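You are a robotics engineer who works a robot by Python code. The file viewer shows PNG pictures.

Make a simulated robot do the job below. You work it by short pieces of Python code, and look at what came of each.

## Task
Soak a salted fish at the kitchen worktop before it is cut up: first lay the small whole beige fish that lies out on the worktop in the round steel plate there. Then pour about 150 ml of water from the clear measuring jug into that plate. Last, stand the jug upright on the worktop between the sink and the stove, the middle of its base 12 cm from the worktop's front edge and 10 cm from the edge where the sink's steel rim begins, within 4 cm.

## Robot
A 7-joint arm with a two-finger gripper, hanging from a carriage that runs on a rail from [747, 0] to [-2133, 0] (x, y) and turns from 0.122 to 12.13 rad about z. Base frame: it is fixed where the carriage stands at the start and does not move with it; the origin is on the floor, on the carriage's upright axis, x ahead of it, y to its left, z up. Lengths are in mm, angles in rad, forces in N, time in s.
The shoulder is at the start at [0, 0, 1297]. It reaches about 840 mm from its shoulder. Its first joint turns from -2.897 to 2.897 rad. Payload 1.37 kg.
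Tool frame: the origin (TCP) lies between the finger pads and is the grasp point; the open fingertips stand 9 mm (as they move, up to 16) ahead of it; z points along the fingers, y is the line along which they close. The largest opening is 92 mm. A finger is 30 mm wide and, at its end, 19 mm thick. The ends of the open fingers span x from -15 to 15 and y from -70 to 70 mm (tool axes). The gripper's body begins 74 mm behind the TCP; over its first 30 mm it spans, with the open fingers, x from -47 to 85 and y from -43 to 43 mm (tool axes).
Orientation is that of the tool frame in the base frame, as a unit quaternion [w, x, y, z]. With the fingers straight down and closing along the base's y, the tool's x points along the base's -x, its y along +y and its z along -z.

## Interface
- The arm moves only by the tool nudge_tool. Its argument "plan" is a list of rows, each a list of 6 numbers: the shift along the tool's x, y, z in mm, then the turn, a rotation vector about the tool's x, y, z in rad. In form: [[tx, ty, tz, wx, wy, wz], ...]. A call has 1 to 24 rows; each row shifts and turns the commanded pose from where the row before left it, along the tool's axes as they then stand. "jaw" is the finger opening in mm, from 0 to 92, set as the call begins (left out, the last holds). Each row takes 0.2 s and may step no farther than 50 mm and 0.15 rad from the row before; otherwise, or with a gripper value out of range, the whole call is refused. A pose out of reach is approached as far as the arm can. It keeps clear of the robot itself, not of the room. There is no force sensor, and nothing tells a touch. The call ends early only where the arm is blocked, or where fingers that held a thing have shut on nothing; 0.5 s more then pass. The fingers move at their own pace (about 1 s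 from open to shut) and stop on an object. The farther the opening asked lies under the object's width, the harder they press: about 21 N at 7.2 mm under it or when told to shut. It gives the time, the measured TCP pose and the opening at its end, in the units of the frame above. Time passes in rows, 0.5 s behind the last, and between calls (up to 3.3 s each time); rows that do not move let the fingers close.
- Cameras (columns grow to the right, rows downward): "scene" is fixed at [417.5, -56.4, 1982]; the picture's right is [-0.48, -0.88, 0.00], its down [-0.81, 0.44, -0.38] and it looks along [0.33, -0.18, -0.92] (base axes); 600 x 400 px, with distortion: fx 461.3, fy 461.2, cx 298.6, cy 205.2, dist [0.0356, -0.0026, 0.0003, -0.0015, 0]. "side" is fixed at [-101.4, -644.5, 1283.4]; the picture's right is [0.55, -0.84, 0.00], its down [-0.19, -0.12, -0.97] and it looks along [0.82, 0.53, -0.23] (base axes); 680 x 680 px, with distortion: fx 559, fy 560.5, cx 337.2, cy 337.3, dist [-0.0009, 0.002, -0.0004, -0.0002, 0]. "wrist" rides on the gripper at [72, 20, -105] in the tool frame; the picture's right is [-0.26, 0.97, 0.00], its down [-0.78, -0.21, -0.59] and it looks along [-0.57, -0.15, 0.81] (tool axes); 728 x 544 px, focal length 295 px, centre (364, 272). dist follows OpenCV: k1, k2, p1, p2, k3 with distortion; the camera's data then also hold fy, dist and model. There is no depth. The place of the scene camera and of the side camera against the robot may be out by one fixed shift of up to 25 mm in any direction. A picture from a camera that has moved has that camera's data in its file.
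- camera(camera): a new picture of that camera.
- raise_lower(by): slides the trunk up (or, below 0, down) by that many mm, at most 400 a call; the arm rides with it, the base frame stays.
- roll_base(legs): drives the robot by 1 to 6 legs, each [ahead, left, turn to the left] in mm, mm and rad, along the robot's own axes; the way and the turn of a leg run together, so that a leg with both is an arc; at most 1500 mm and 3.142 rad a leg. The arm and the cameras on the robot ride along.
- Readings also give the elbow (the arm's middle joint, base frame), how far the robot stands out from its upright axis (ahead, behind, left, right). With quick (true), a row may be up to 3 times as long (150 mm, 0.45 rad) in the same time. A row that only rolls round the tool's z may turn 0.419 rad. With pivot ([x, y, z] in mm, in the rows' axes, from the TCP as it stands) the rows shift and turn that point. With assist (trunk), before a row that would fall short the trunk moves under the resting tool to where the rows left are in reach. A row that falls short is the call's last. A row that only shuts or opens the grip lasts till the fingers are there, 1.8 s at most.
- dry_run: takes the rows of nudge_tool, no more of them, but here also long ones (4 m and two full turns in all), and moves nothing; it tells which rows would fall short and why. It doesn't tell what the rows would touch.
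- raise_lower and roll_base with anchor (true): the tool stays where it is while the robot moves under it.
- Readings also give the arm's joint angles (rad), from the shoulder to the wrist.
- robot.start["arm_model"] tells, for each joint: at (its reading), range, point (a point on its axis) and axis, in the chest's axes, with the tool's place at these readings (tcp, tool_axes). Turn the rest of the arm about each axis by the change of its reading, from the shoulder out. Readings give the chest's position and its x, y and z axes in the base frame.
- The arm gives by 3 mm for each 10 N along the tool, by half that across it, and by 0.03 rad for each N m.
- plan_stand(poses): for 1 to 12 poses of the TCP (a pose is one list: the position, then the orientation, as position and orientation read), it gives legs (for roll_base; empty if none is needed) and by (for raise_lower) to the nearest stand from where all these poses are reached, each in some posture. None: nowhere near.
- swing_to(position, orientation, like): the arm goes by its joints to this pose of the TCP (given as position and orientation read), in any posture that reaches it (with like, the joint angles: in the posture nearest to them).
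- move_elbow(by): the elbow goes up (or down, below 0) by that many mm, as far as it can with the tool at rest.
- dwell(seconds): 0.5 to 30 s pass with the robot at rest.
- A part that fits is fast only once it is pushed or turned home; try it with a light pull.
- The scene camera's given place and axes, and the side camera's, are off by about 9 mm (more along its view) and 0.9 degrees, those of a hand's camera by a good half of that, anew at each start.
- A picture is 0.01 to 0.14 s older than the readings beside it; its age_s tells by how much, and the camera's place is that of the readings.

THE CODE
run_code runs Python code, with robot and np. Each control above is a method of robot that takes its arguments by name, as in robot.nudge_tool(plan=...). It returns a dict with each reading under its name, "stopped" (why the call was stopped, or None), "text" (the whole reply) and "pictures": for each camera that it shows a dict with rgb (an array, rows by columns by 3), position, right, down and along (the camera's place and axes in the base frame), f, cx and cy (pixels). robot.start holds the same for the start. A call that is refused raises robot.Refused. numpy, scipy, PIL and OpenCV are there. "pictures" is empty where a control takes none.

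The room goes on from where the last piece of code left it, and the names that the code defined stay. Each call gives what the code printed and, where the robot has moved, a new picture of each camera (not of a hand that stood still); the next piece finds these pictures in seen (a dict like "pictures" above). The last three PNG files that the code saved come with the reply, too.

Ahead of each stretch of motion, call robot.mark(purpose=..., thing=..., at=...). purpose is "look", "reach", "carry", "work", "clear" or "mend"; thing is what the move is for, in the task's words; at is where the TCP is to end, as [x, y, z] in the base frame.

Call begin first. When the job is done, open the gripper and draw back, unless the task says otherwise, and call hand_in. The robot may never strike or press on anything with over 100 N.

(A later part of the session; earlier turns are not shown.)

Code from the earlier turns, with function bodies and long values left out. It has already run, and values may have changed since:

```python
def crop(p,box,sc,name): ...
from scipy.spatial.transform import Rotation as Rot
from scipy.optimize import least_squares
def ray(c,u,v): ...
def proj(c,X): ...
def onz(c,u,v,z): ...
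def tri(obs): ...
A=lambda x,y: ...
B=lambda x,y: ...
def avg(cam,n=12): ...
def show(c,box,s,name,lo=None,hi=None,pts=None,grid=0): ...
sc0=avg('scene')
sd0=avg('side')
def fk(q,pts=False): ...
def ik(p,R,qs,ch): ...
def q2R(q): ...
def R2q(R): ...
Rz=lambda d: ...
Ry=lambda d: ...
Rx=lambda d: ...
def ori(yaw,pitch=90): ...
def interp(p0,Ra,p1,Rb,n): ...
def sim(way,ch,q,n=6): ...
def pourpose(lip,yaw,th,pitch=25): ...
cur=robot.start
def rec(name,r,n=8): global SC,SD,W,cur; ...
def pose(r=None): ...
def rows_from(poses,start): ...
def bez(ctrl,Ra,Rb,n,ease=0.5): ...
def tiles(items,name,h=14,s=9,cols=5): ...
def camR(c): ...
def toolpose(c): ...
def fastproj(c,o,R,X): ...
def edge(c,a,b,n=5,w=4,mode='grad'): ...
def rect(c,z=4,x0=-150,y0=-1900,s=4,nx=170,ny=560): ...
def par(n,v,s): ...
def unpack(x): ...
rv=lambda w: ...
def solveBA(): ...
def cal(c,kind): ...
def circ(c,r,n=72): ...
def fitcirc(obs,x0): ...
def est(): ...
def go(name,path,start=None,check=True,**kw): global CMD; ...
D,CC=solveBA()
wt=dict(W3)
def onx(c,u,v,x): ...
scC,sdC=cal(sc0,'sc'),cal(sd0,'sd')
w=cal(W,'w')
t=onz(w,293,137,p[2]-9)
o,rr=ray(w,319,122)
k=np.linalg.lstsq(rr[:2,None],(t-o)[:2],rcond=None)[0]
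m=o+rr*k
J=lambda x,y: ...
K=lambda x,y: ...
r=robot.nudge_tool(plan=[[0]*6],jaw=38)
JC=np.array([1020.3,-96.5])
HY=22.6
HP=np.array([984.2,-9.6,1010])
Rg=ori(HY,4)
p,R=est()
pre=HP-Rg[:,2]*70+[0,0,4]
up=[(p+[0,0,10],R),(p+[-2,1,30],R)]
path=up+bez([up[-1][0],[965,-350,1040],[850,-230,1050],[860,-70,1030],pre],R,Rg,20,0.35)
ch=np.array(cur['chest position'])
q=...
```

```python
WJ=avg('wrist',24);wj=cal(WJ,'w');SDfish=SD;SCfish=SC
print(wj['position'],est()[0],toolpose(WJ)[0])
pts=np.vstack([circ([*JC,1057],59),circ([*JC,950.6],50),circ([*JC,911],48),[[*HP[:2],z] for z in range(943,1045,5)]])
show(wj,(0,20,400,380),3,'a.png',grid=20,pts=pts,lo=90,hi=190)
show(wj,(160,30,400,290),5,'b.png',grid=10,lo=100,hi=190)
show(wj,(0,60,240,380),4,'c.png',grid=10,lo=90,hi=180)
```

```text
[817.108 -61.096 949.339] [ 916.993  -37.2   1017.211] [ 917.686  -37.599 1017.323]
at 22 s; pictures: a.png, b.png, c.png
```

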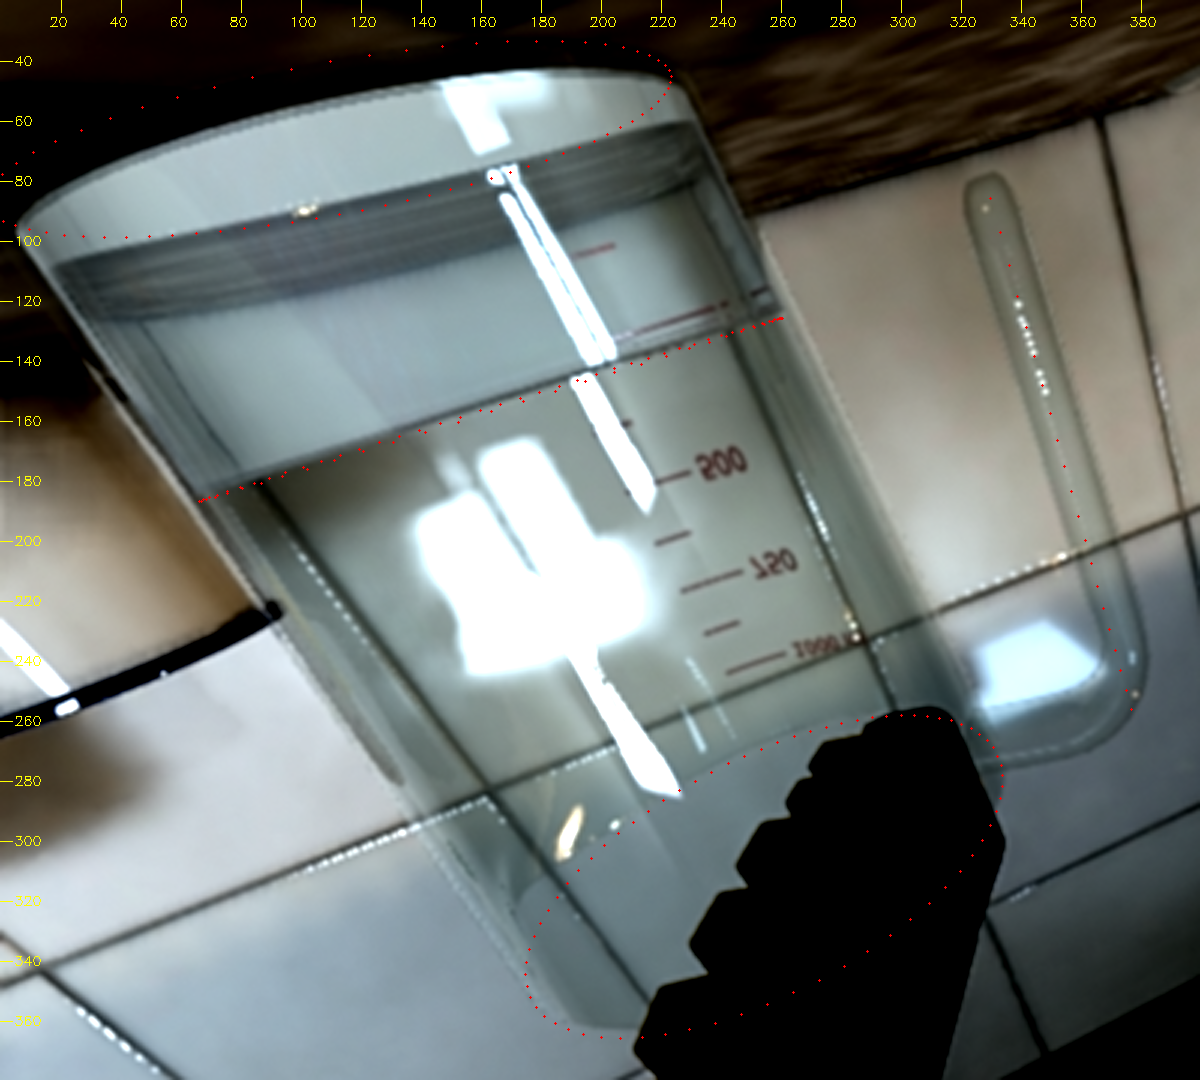

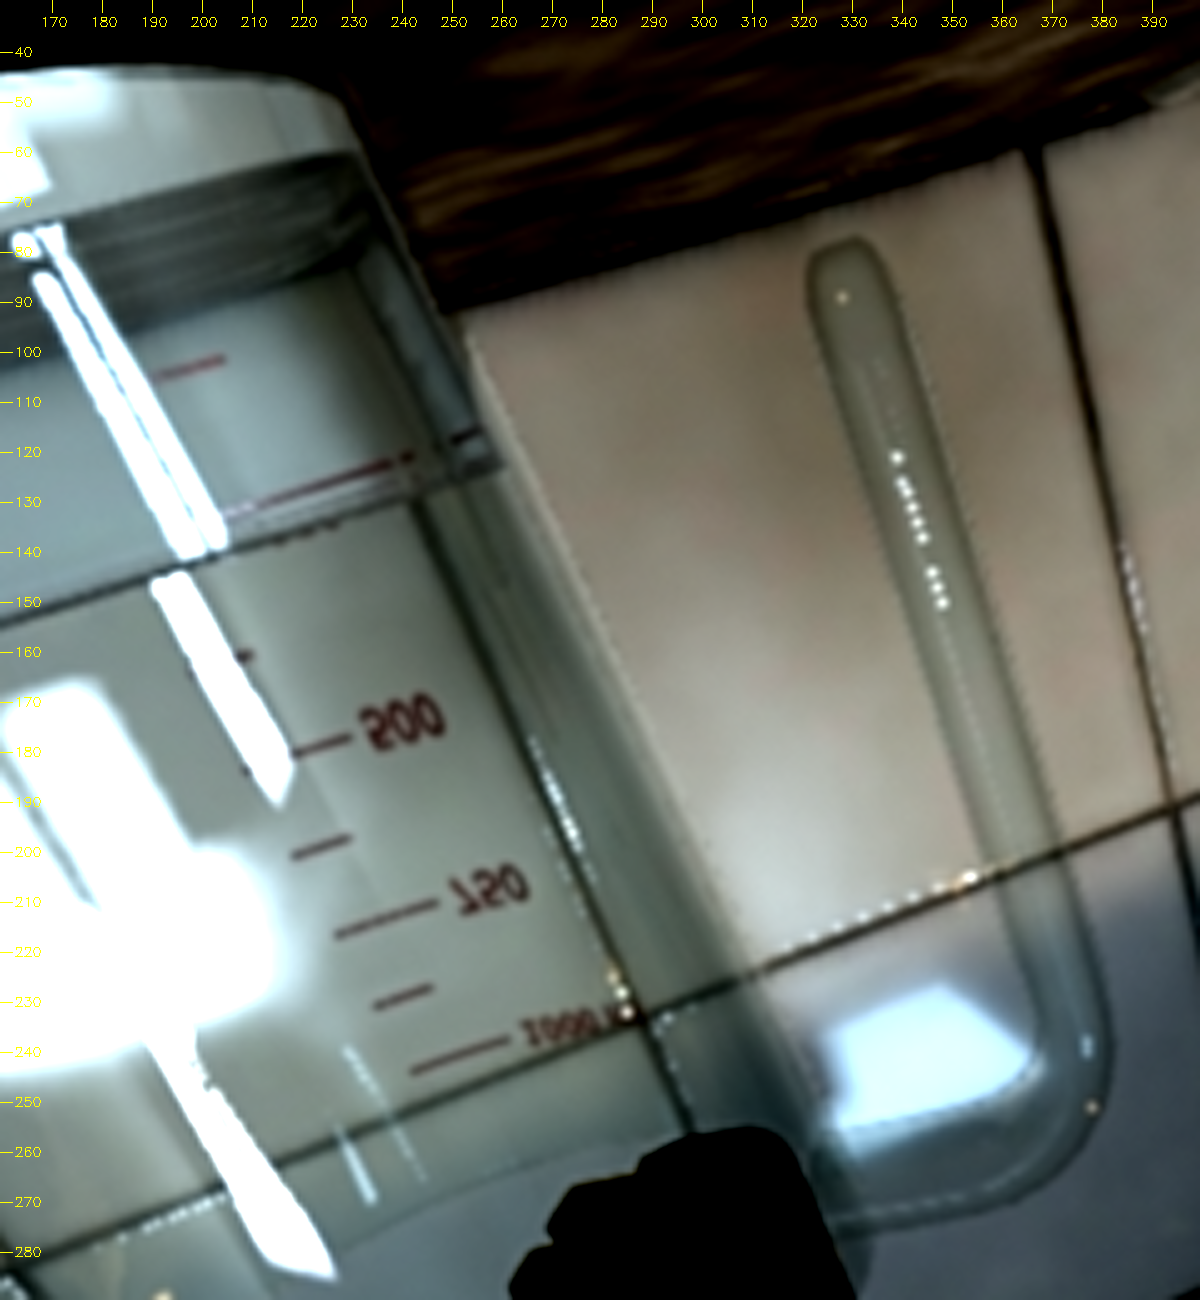

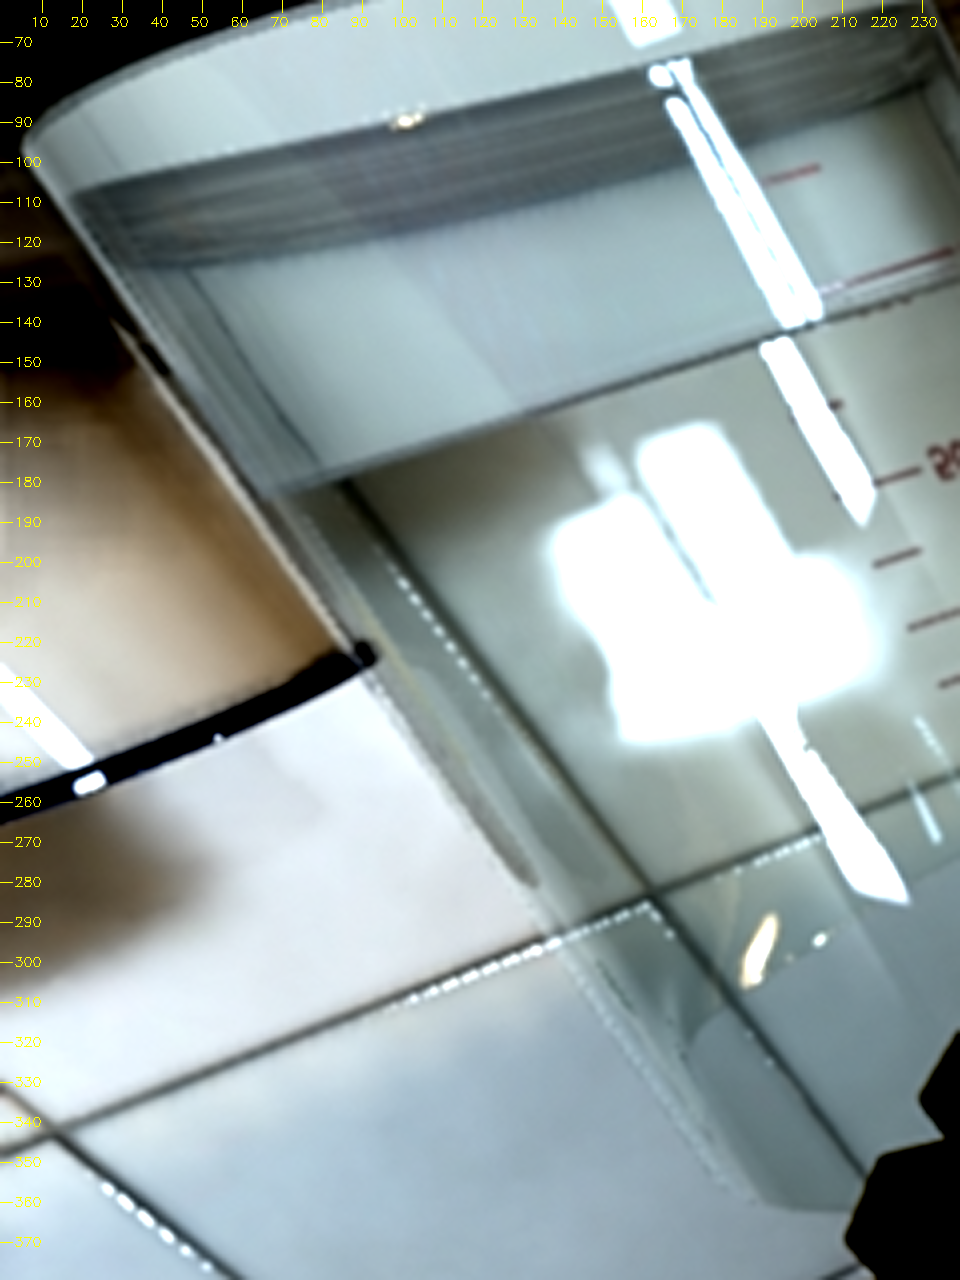

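```python
def tang(c,u,v,C):
    o,r=ray(c,u,v);k=(C-o[:2])@r[:2]/(r[:2]@r[:2]);X=o+k*r;return np.linalg.norm(X[:2]-C),X[2]
Ls=edge(WJ,(12,110),(135,292),7,4);Rs=edge(WJ,(236,65),(312,222),7,4)
for a,b in zip(Ls,Rs): print(np.round(tang(wj,*a,JC),1),np.round(tang(wj,*b,JC),1))
def cone_hit(c,u,v,C,rf,far=True):
    o,r=ray(c,u,v);k0=(C-o[:2])@r[:2]/(r[:2]@r[:2]);ks=k0+(1 if far else -1)*np.arange(0,120,.05);X=o+ks[:,None]*r
    i=np.argmax(np.linalg.norm(X[:,:2]-C,axis=1)>rf(X[:,2]));return X[i]
rf=lambda z:49.7+(z-914)*0.055
M=[]
for V,uv in [(375,(208,160.5)),(500,(224,178.6)),(625,(223.7,199)),(750,(236.7,213.4)),(875,(240,229)),(1000,(251.5,240.8))]:
    X=cone_hit(wj,*uv,JC,rf);M.append((V,X[2]));print(V,X)
M=np.array(M);print(np.sqrt(125e3/np.pi/np.diff(M[:,1])))
for uv in edge(WJ,(75,182.5),(250,126),6,3): print('water',cone_hit(wj,*uv,JC,rf,False)[2],cone_hit(wj,*uv,JC,rf)[2])
for uv in edge(WJ,(60,67),(140,46.5),3,4): print('floor near',cone_hit(wj,*uv,JC,lambda z:rf(z)-1.5,False)[2])
pf=np.polyfit(M[:,1]-950,M[:,0],2);print(pf,np.roots(pf)+950)
a_=np.array([np.cos(np.radians(HY)),np.sin(np.radians(HY)),0]);h_=np.array([-a_[1],a_[0],0])
def onpl(c,u,v,P0,n):
    o,r=ray(c,u,v);return o+r*((P0-o)@n)/(r@n)
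for uv in [(323,95),(339.5,92),(342,160),(357,155),(361,215),(375,211),(367,238),(382,237),(329,77),(340,274),(189,361)]:
    X=onpl(wj,*uv,HP,a_);print(uv,round((X-HP)@h_,1),round(X[2],1))
```

```text
[ 47.7 918.2] [ 49.6 920.9]
[ 48.5 930. ] [ 50.5 933.4]
[ 50.2 943.1] [ 50.7 947.1]
[ 51.2 957.2] [ 52.9 961.7]
[ 52.1 972.6] [ 54.1 977.8]
[ 53.3 989.7] [ 55.4 995.4]
[  54.2 1008.7] [  56.6 1014.8]
375 [1071.853  -87.213  962.164]
500 [1071.705  -82.893  977.051]
625 [1073.917  -90.249  991.065]
750 [1074.097  -86.516 1004.779]
875 [1075.371  -90.022 1017.801]
1000 [1075.468  -86.14  1030.737]
[51.698 53.283 53.865 55.275 55.46 ]
water 949.8565389780148 949.9942119190703
water 949.0799242047837 948.9474832796525
water 948.9822901401425 948.755170657487
water 949.8113151107806 950.1262191395364
water 948.9283101315066 948.692186012702
water 949.7102925182107 949.8223349533478
floor near 914.5066983833276
floor near 914.3665745289306
floor near 914.2922608563225
[  0.012   8.02  275.214] [314.873 913.724]
(323, 95) -4.6 945.9
(339.5, 92) 3.9 946.8
(342, 160) -4.5 978.3
(357, 155) 4.4 977.9
(361, 215) -2.7 1012.4
(375, 211) 6.3 1012.1
(367, 238) -3.0 1028.5
(382, 237) 6.6 1030.3
(329, 77) 0.8 939.4
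(340, 274) -28.1 1050.4
(189, 361) -179.4 1101.5
at 22 s; pictures: none, as the robot has not moved
```

```python
e1=edge(WJ,(325,102),(361,215),6,3);e2=edge(WJ,(341,99),(375,211),6,3)
for a,b in zip(e1,e2):
    X,Y=onpl(wj,*a,HP,a_),onpl(wj,*b,HP,a_);print(round(((X+Y)/2-HP)@h_,1),round((Y-X)@h_,1),round(X[2],1))
print(onx(wt,385,246,12.5),onx(wt,403.5,240,12.5),onx(wt,423.5,233,12.5))
p,R=est()
G=HP+1.2*h_+[0,0,1.5]-Rg[:,2]*6
robot.mark(purpose='reach',thing='clear measuring jug',at=[round(float(x)) for x in G])
go('athandle',bez([p,G-Rg[:,2]*45,G],R,Rg,7,0.7),jaw=22)
w=cal(W,'w');print(G,est()[0])
show(w,(0,0,480,480),3,'a.png',grid=20,pts=pts,lo=40,hi=200)
```

```text
-0.4 9.1 949.1
-0.0 9.2 959.9
0.4 9.3 971.6
0.9 9.5 984.1
1.4 10.1 997.7
2.1 10.2 1012.4
[12.5   10.811  8.118] [12.5   18.711  9.524] [12.5   27.326 11.457]
time: 23.8
position: [980.1, -10.5, 1014.1]
orientation: [0.668, -0.143, 0.719, 0.132]
grip_width: 23.5
joint angles: [0.295, -0.819, 1.059, 1.576, 1.178, -0.745, -1.119]
elbow: [490.1, 13.1, 1047.2]
joints allow a turn about the tool's z of: [4.363, -2.094]
trunk travel left (down, up): [-336.0, 324.0]
robot x, y, heading: [528.7, 0.3, 0.012]
stands out: [475.0, 189.0, 109.0, 153.0]
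chest position: [528.7, 0.4, 1297.5]
chest axes: [[0.9999, 0.0104, -0.0001], [-0.0104, 0.9999, 0.0], [0.0001, 0.0, 1.0]]
[ 978.213  -10.792 1011.919] [ 979.747  -10.315 1013.613]
at 24 s; pictures: scene, wrist, side, a.png
```

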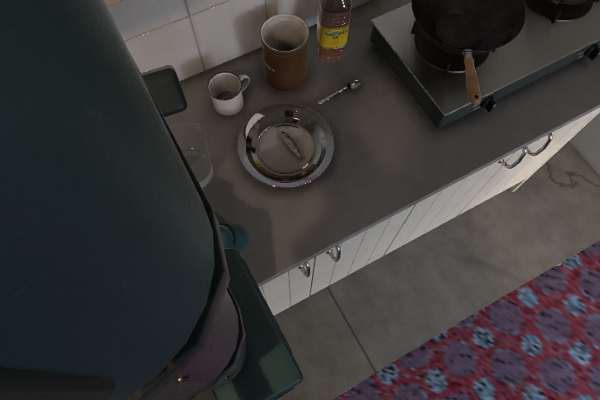

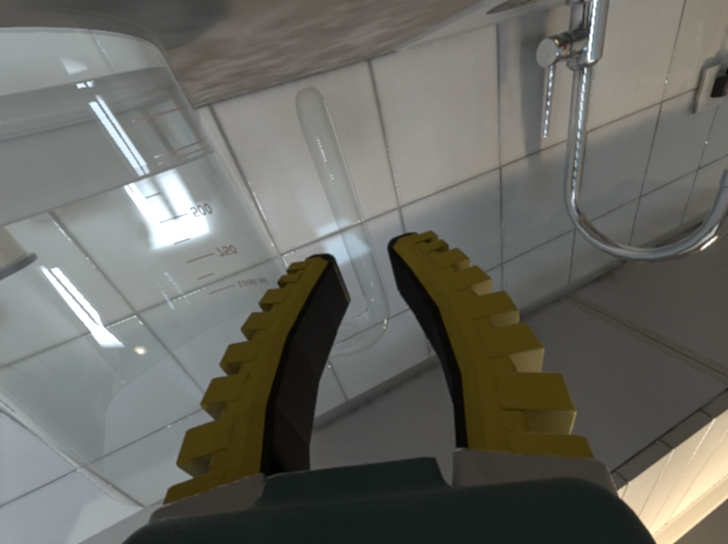

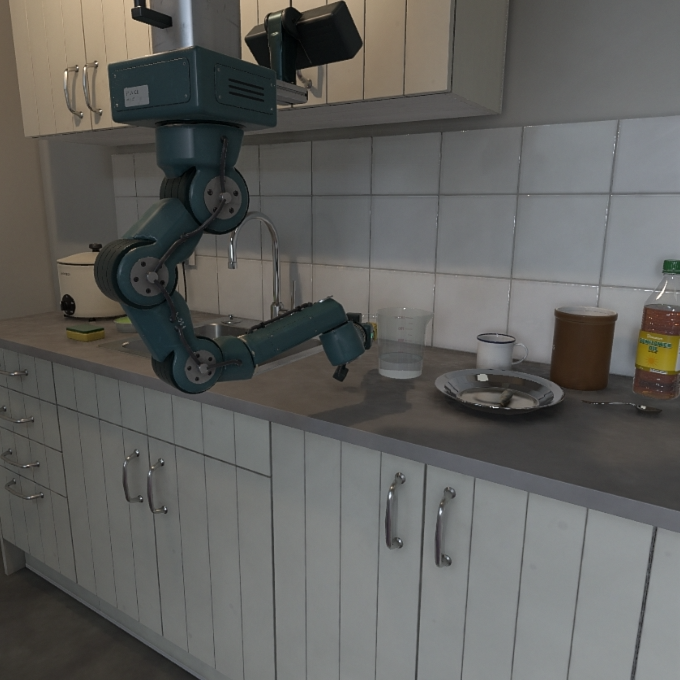

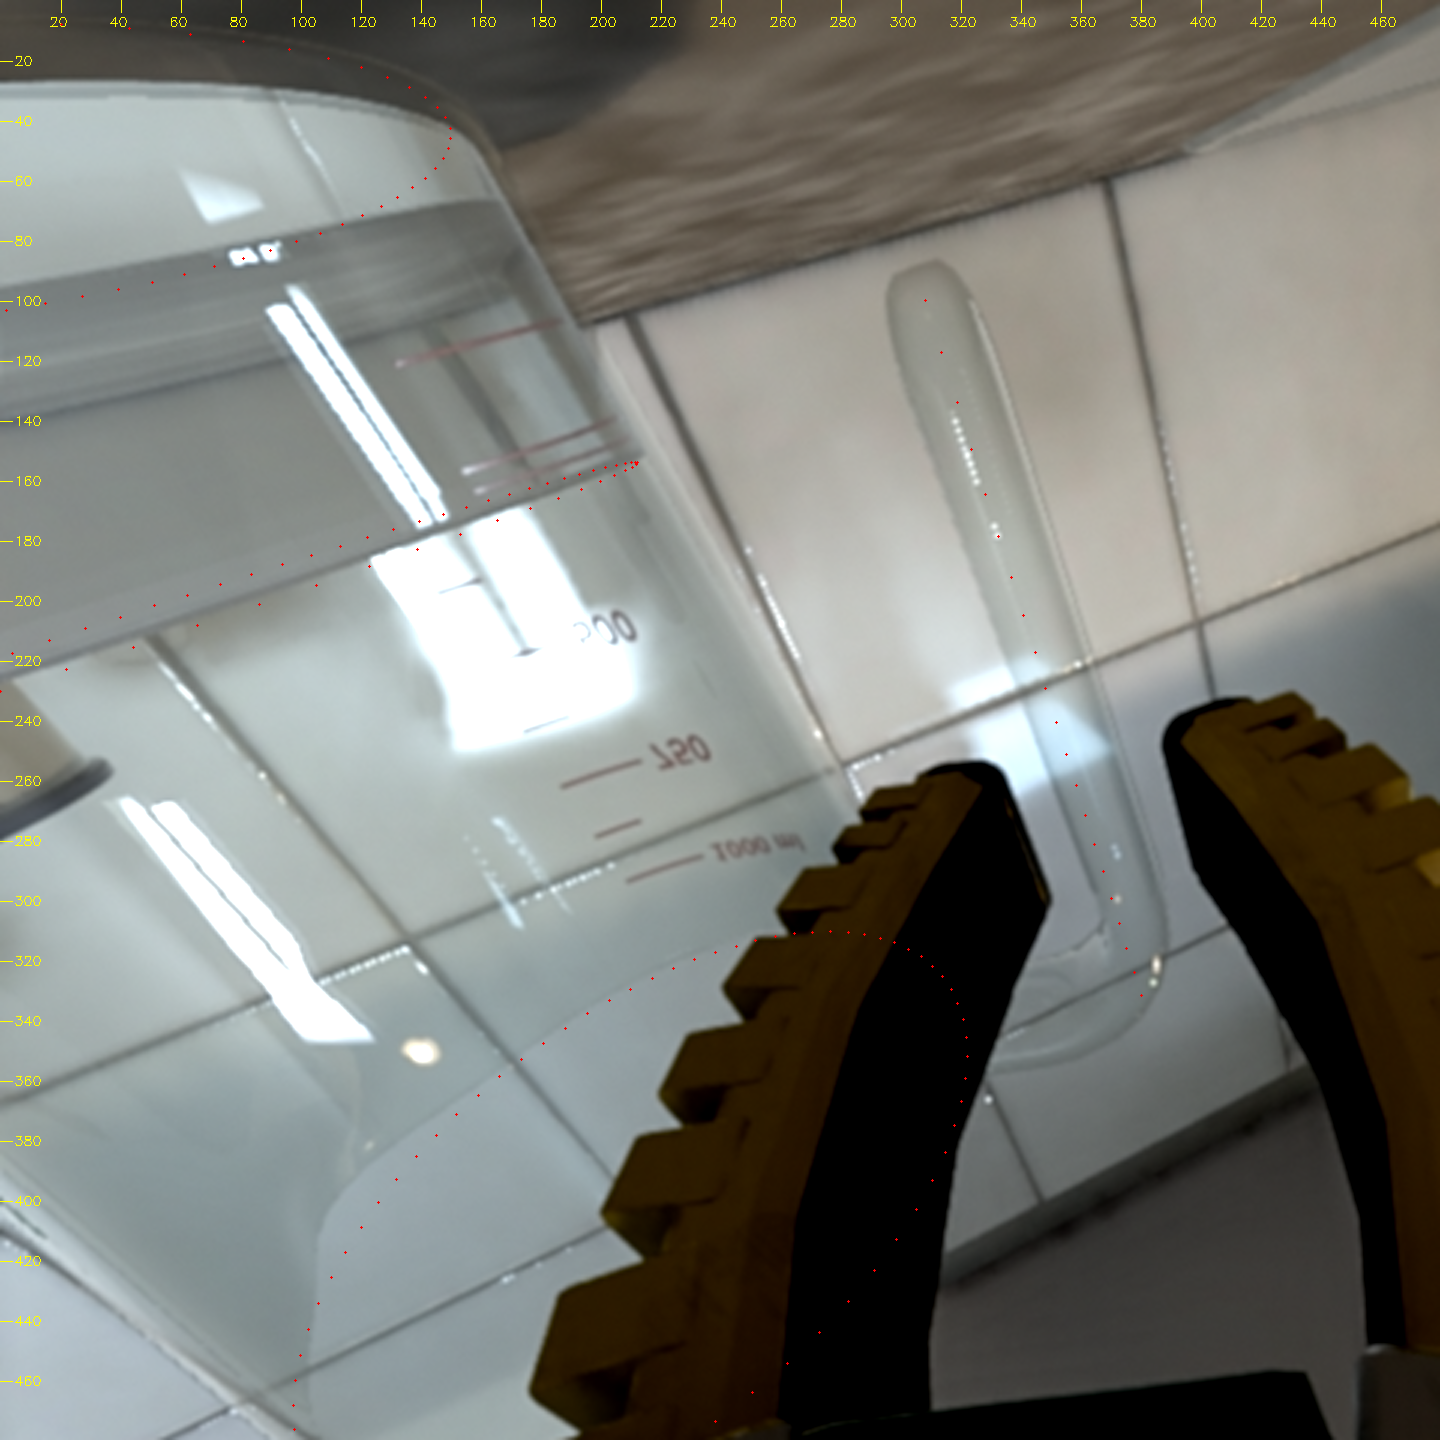

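```python
WH=W;wh=cal(W,'w')
print(tri([(wj,242,244.2),(wh,208.5,293.3),(sdC,*K(748,258))]),tri([(wj,227,216.5),(wh,186.5,262),(sdC,*K(742,378))]))
p,R=est()
Hc=HP+2.0*h_+[0,0,2.5]
print('handle in tool',R.T@(Hc-p), 'up in tool',R.T@[0,0,1])
Rt=Rot.from_rotvec(-np.radians(2.3)*a_).as_matrix()@Rg
G2=Hc-Rt[:,2]*5.5
print(rows_from([(G2,Rt)],(p,R)))
robot.mark(purpose='reach',thing='clear measuring jug',at=[round(float(x)) for x in G2])
go(None,[(G2,Rt)])
r=robot.nudge_tool(plan=[[0]*6],jaw=0)
rec('juggrip',r)
w=cal(W,'w');show(w,(0,0,480,480),3,'a.png',grid=20,pts=pts,lo=40,hi=200)
```

```text
(array([1080.903,  -95.192, 1031.995]), [0.2, 0.2, 0.4]) (array([1079.974,  -95.371, 1005.829]), [0.3, 0.3, 0.2])
handle in tool [0.782 0.956 4.455] up in tool [-0.997 -0.001 -0.075]
[[0.8086464924319631, 0.9625597502750859, -1.0447032438831783, 0.001219058584721335, -0.004789794092928209, -0.039349784061935594]]
time: 25.1
position: [978.1, -10.9, 1012.4]
orientation: [0.671, -0.156, 0.715, 0.119]
grip_width: 2.8
joint angles: [0.295, -0.822, 1.049, 1.588, 1.176, -0.74, -1.157]
elbow: [485.2, 13.1, 1047.6]
joints allow a turn about the tool's z of: [4.363, -1.92]
trunk travel left (down, up): [-336.0, 324.0]
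robot x, y, heading: [528.6, 0.3, 0.012]
stands out: [470.0, 189.0, 109.0, 152.0]
chest position: [528.7, 0.4, 1297.5]
chest axes: [[0.9999, 0.0104, -0.0001], [-0.0104, 0.9999, 0.0], [0.0001, 0.0, 1.0]]
at 25 s; pictures: scene, wrist, side, a.png
```

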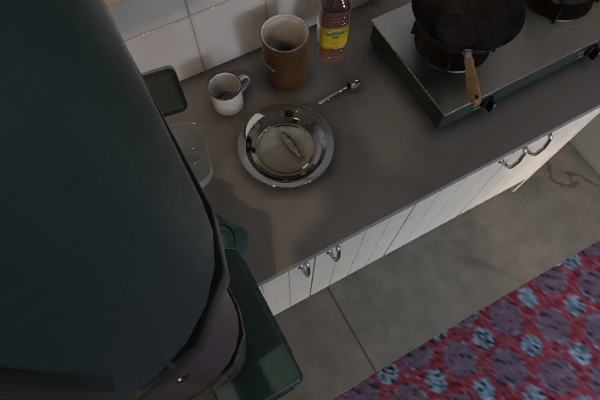

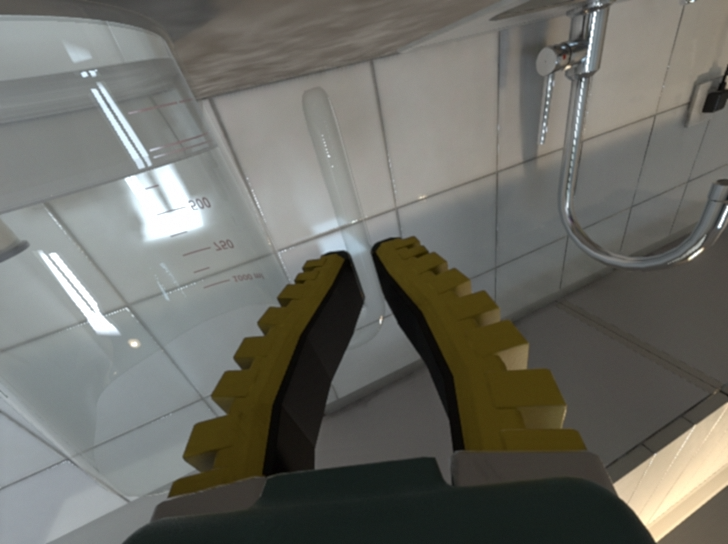

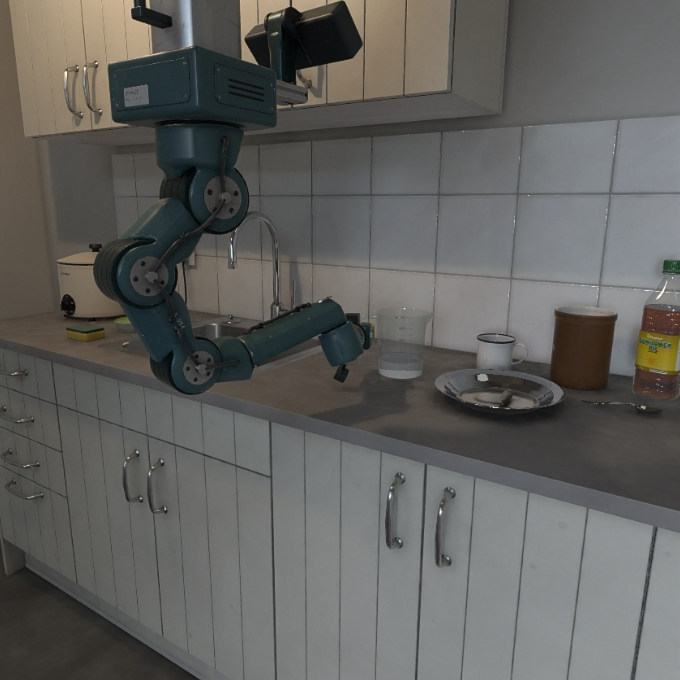

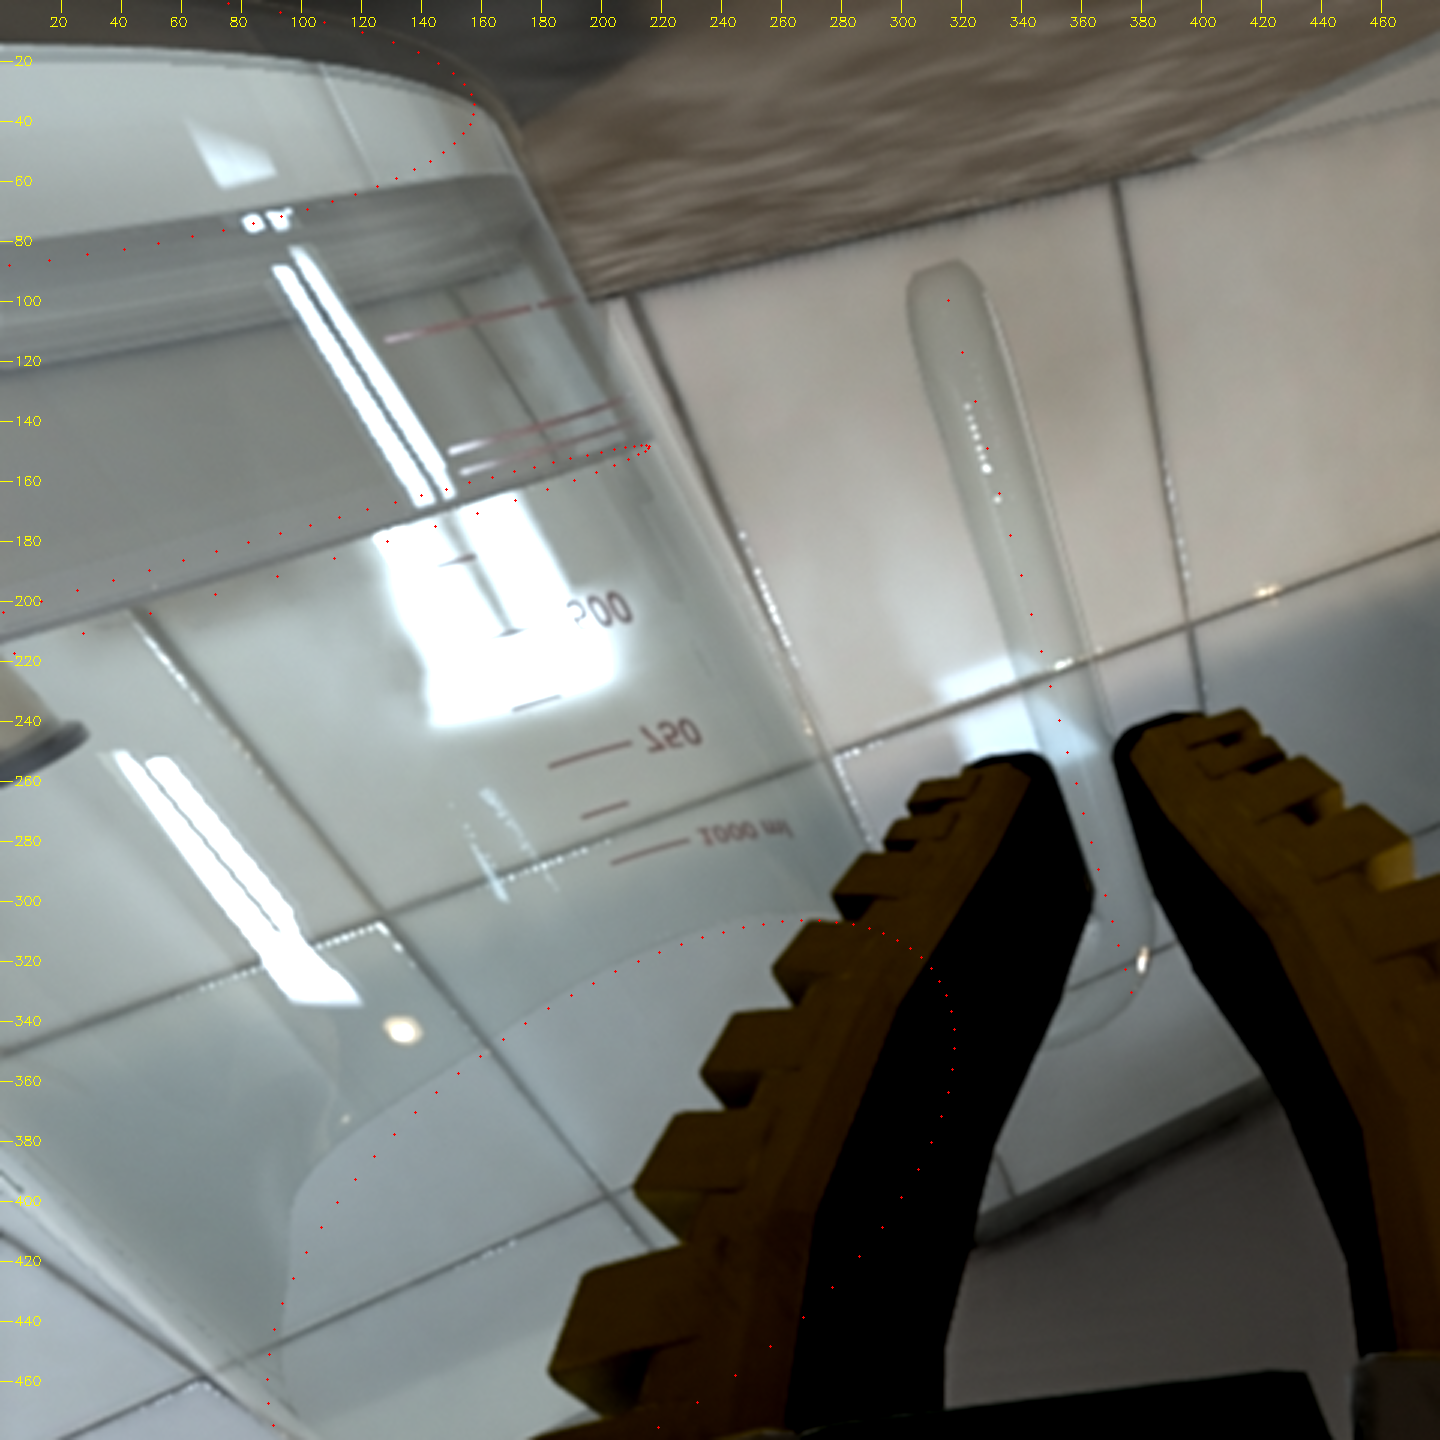

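```python
WG=W;pG,RGr=est()
JB=np.r_[JC,910.5]+0.5*h_;RJ0=Rz(HY)     # jug frame: origin base centre, y to handle, z up
jt=RGr.T@(JB-pG);jR=RGr.T@RJ0
robot.mark(purpose='carry',thing='clear measuring jug',at=[930,-190,1110])
go('lift',bez([pG,pG+[0,0,28]],RGr,RGr,5,0.8))
w=cal(W,'w');p,R=est()
jp=(pts-JB)@RJ0
show(w,(0,0,480,480),3,'a.png',grid=20,pts=p+(jt+jp@jR.T)@R.T,lo=40,hi=200)
show(cal(SD,'sd'),(330,270,450,390),8,'b.png',grid=10,pts=p+(jt+jp@jR.T)@R.T)
```

```text
time: 26.5
position: [977.2, -9.7, 1041.1]
orientation: [0.672, -0.156, 0.714, 0.122]
grip_width: 3.2
joint angles: [0.279, -0.86, 1.107, 1.632, 1.112, -0.752, -1.065]
elbow: [485.3, 10.2, 1052.9]
joints allow a turn about the tool's z of: [2.793, -2.094]
trunk travel left (down, up): [-336.0, 324.0]
robot x, y, heading: [528.7, 0.3, 0.012]
stands out: [469.0, 193.0, 109.0, 152.0]
chest position: [528.6, 0.5, 1297.5]
chest axes: [[0.9999, 0.0104, -0.0002], [-0.0104, 0.9999, 0.0], [0.0002, 0.0, 1.0]]
at 27 s; pictures: scene, wrist, side, a.png, b.png
```

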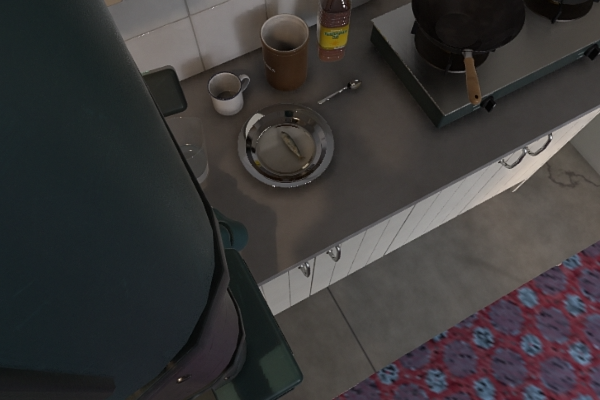

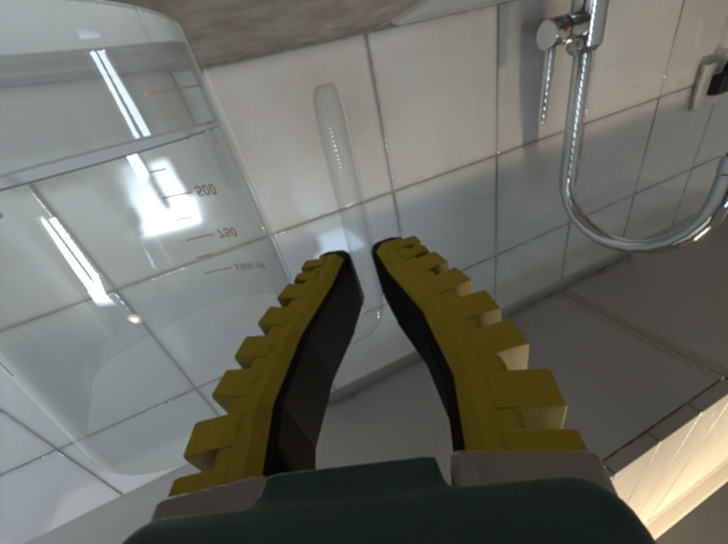

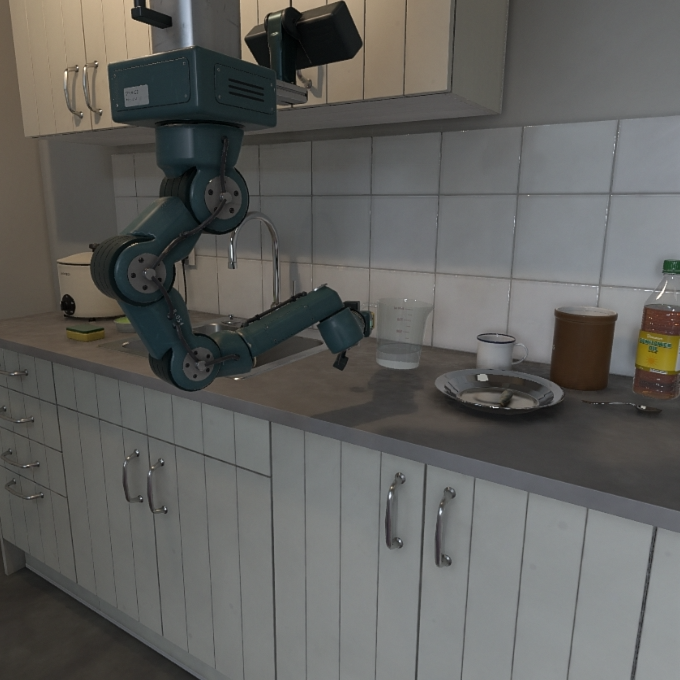

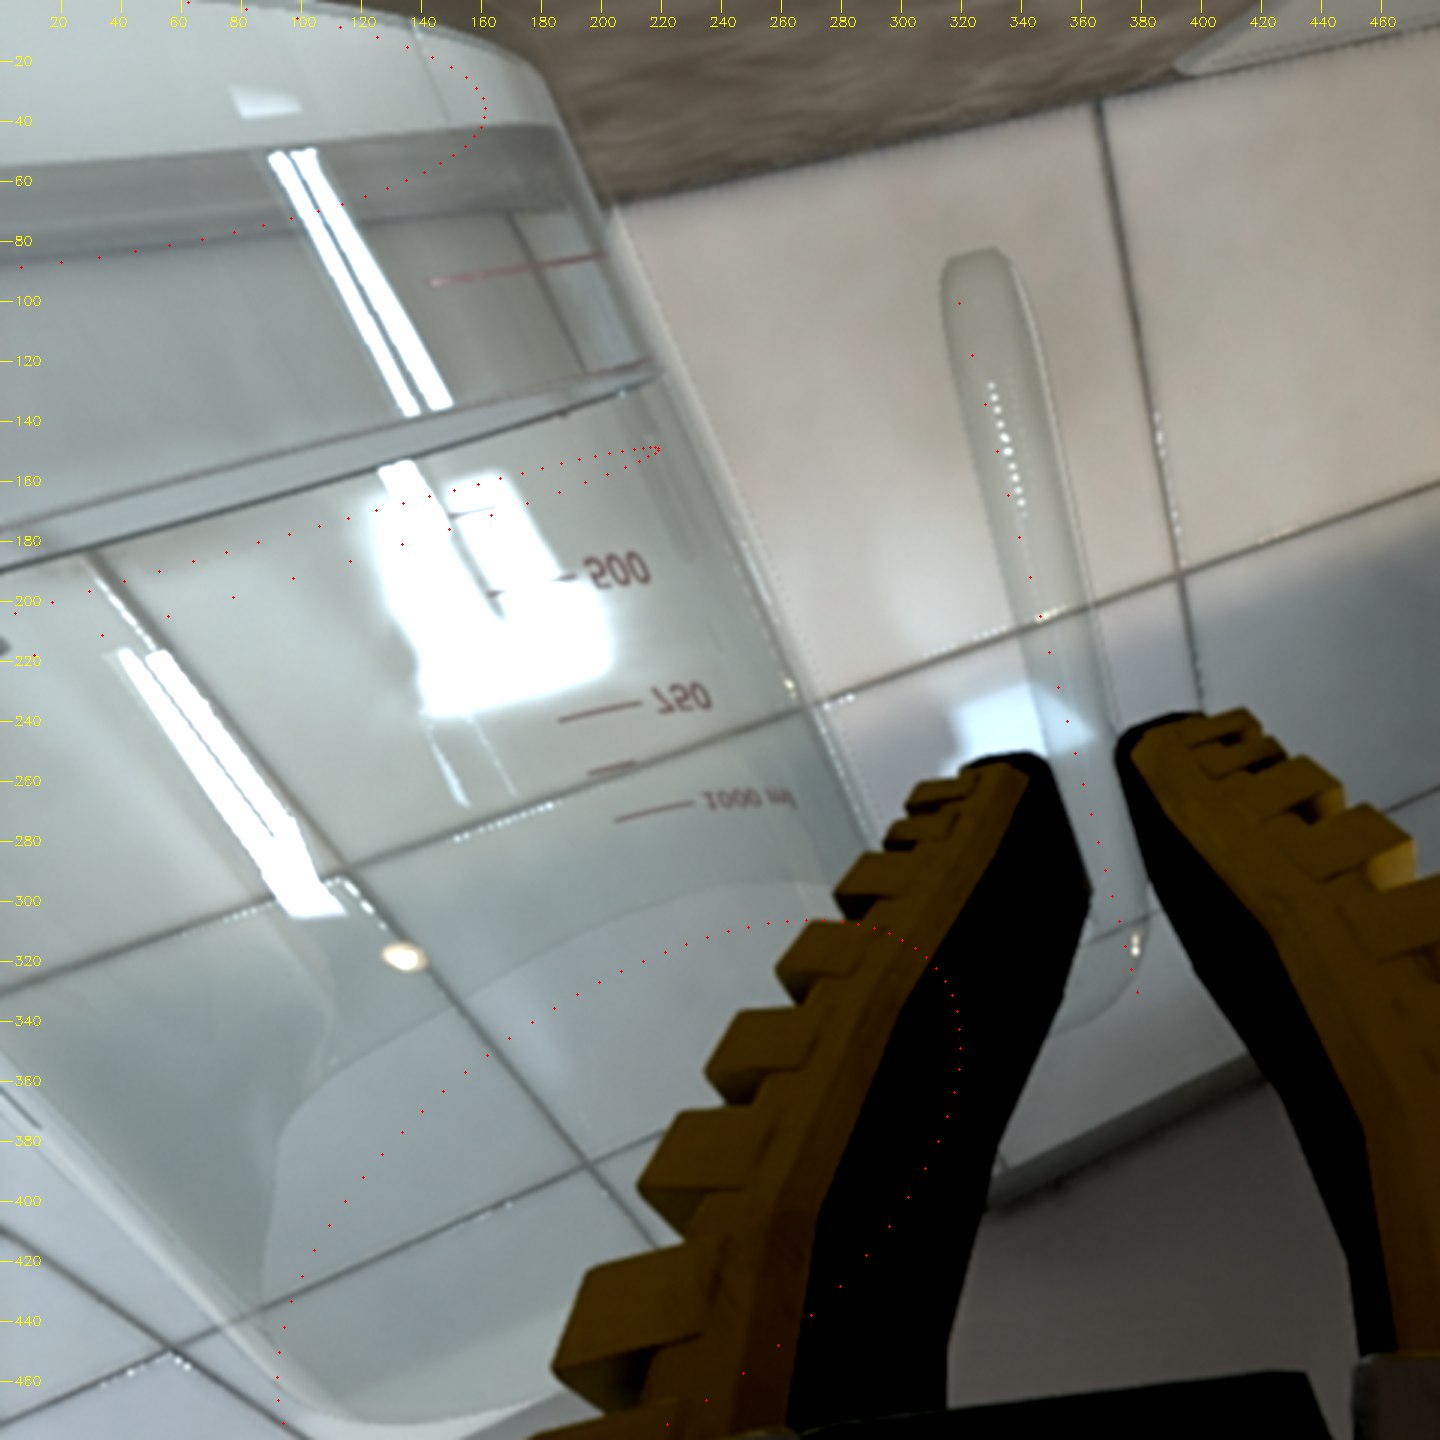

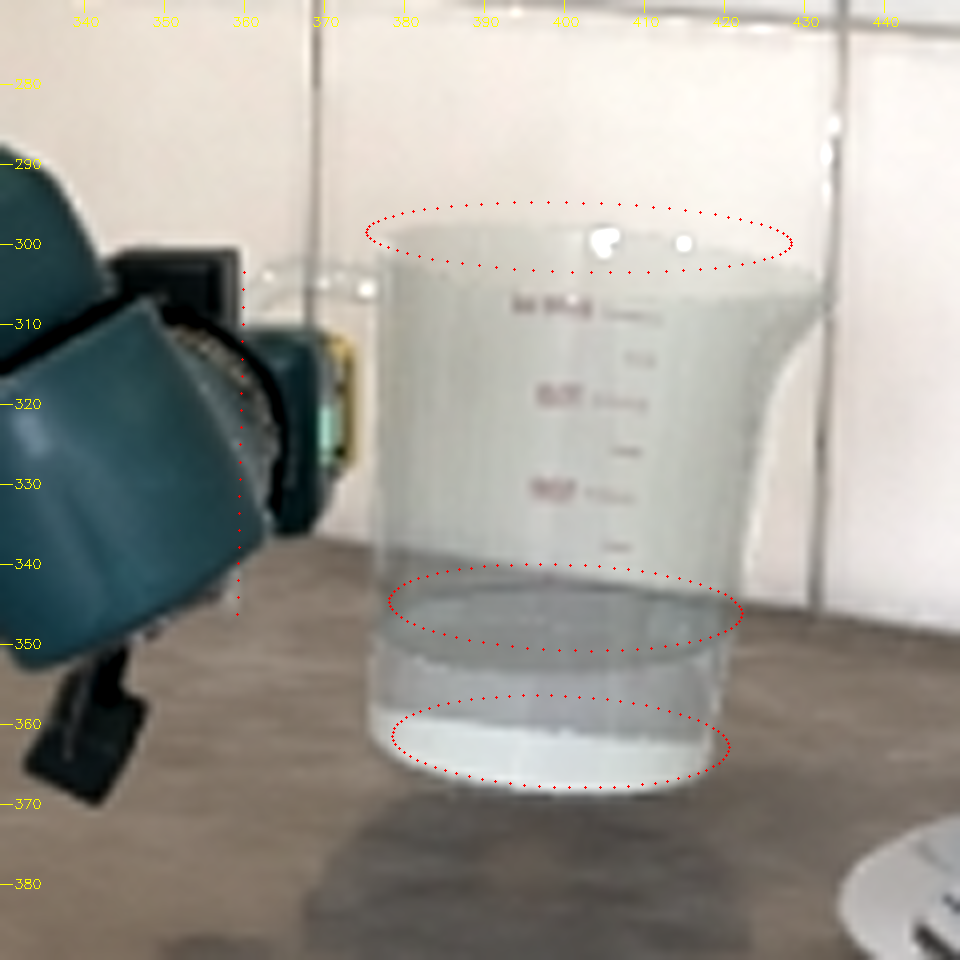

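```python
def rin(z,phi=None):
    r=47.4+0.068*(z-3.5)
    if phi is not None: r=r+13.3*np.clip((z-110)/36.5,0,None)**1.8*np.exp(-(phi/0.38)**2)
    return r
g=np.mgrid[-60:60.1:1.,-72:60.1:1.,4:146.6:1.].reshape(3,-1).T
rng=np.random.default_rng(0);g=g+rng.uniform(-.5,.5,g.shape)
VOX=g[np.hypot(g[:,0],g[:,1])<rin(g[:,2],np.arctan2(g[:,0],-g[:,1]))]
def vol(up,h): return np.sum(VOX@up<h)/1000
print([(z,vol(np.array([0,0,1.]),z-910.5)) for z in (949.3,962.2,977.05,1004.8,1030.7)])
zz=np.linspace(4,146.5,200)
for th in range(54,82,2):
    t=np.radians(th);up=np.array([0,np.sin(t),np.cos(t)])
    hs=[146.5*up[2]-70.4*up[1],np.max(zz*up[2]-rin(zz,0)*up[1]),146.5*up[2]-57.1*up[1]]
    print(th,[round(vol(up,h)) for h in hs],np.round(hs,1))
# jug features in jug frame from the grip picture
wg=cal(WG,'w');JC2=JB[:2];rf2=lambda z:rin(z-910.5)+1.0
FE={'750a':(182.5,255.3),'750b':(210,247.2),'1000a':(203,287.6),'1000b':(229,279.8),'t750':(223.5,244.7),'t500':(199.5,204),'t1000':(247,276.5),'875':(201,269.8),'375':(152,186.5)}
F3={k:RJ0.T@(cone_hit(wg,*uv,JC2,rf2)-JB) for k,uv in FE.items()}
F3['hend']=RJ0.T@(onpl(wg,313,87,HP,a_)-JB);F3['hcor']=RJ0.T@(onpl(wg,380.3,320,HP-8*a_,a_)-JB)
pG,RGr=toolpose(WG);jt=RGr.T@(JB-pG);jR=RGr.T@RJ0
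piv=np.array([0,0,6.])
def jugfit(obs):
    def P_(x):
        dR=rv(x[:3]);return piv+dR@(jt-piv)+x[3:],dR@jR
    def f(x):
        t_,R_=P_(x);return np.r_[np.concatenate([proj(wt,t_+R_@F3[k])[0]-uv for k,uv in obs.items()])/0.5,x[3:]/1.0]
    s=least_squares(f,np.zeros(6)+1e-4);print('in-hand rot deg',np.degrees(s.x[:3]),'shift',s.x[3:],'rms',np.sqrt(np.mean(s.fun**2))/2);return P_(s.x)
JT,JR=jugfit({'750a':(186,240),'750b':(213,234),'1000a':(204.5,273.3),'1000b':(230.5,267.3),'t750':(226.5,232.3),'t500':(205,190),'t1000':(248.5,265.5),'875':(203.5,255.5),'hend':(325,83),'hcor':(378,314.5)})
ph=np.linspace(-np.pi,np.pi,90)
ring=lambda z,d=0:np.stack([(rin(z,ph)+d)*np.sin(ph),-(rin(z,ph)+d)*np.cos(ph),z+0*ph],1)
JM=np.vstack([ring(146.5,1),ring(3.5),np.stack([0*zz,-rin(zz,0)-1,zz],1)[::5]])
def jugw(c=None):
    p,R=toolpose(c or W);return p+R@JT,R@JR
jb,jr=jugw();print(jb,jr[:,2],np.degrees(np.arccos(jr[2,2])))
show(cal(W,'w'),(0,0,480,480),2.5,'a.png',grid=20,pts=jb+JM@jr.T,lo=40,hi=200)
show(cal(SD,'sd'),(330,270,450,390),8,'b.png',grid=10,pts=jb+JM@jr.T)
print('fish',[onz(scC,*uv,918) for uv in [(281,132),(302,158)]])
```

```text
[(949.3, np.float64(261.922)), (962.2, np.float64(364.208)), (977.05, np.float64(486.469)), (1004.8, np.float64(727.988)), (1030.7, np.float64(969.53))]
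54 [379, 379, 533] [29.2 29.1 39.9]
56 [332, 333, 487] [23.6 23.6 34.6]
58 [287, 291, 441] [17.9 18.2 29.2]
60 [245, 252, 396] [12.3 12.9 23.8]
62 [205, 217, 353] [ 6.6  7.7 18.4]
64 [168, 185, 311] [ 0.9  2.6 12.9]
66 [134, 156, 270] [-4.7 -2.4  7.4]
68 [103, 130, 232] [-10.4  -7.3   1.9]
70 [76, 107, 196] [-16.  -12.1  -3.6]
72 [52, 86, 162] [-21.7 -16.7  -9. ]
74 [32, 67, 130] [-27.3 -21.3 -14.5]
76 [16, 51, 101] [-32.9 -25.8 -20. ]
78 [5, 37, 74] [-38.4 -30.2 -25.4]
80 [0, 25, 50] [-43.9 -34.5 -30.8]
in-hand rot deg [-1.981  0.772  2.669] shift [0.146 0.211 3.134] rms 0.4335845583413267
[1021.854  -89.61   932.93 ] [ 0.03  -0.044  0.999] 3.0476009360125533
fish [array([1017.705, -348.615,  918.   ]), array([ 922.9  , -360.214,  918.   ])]
at 27 s; pictures: a.png, b.png
```

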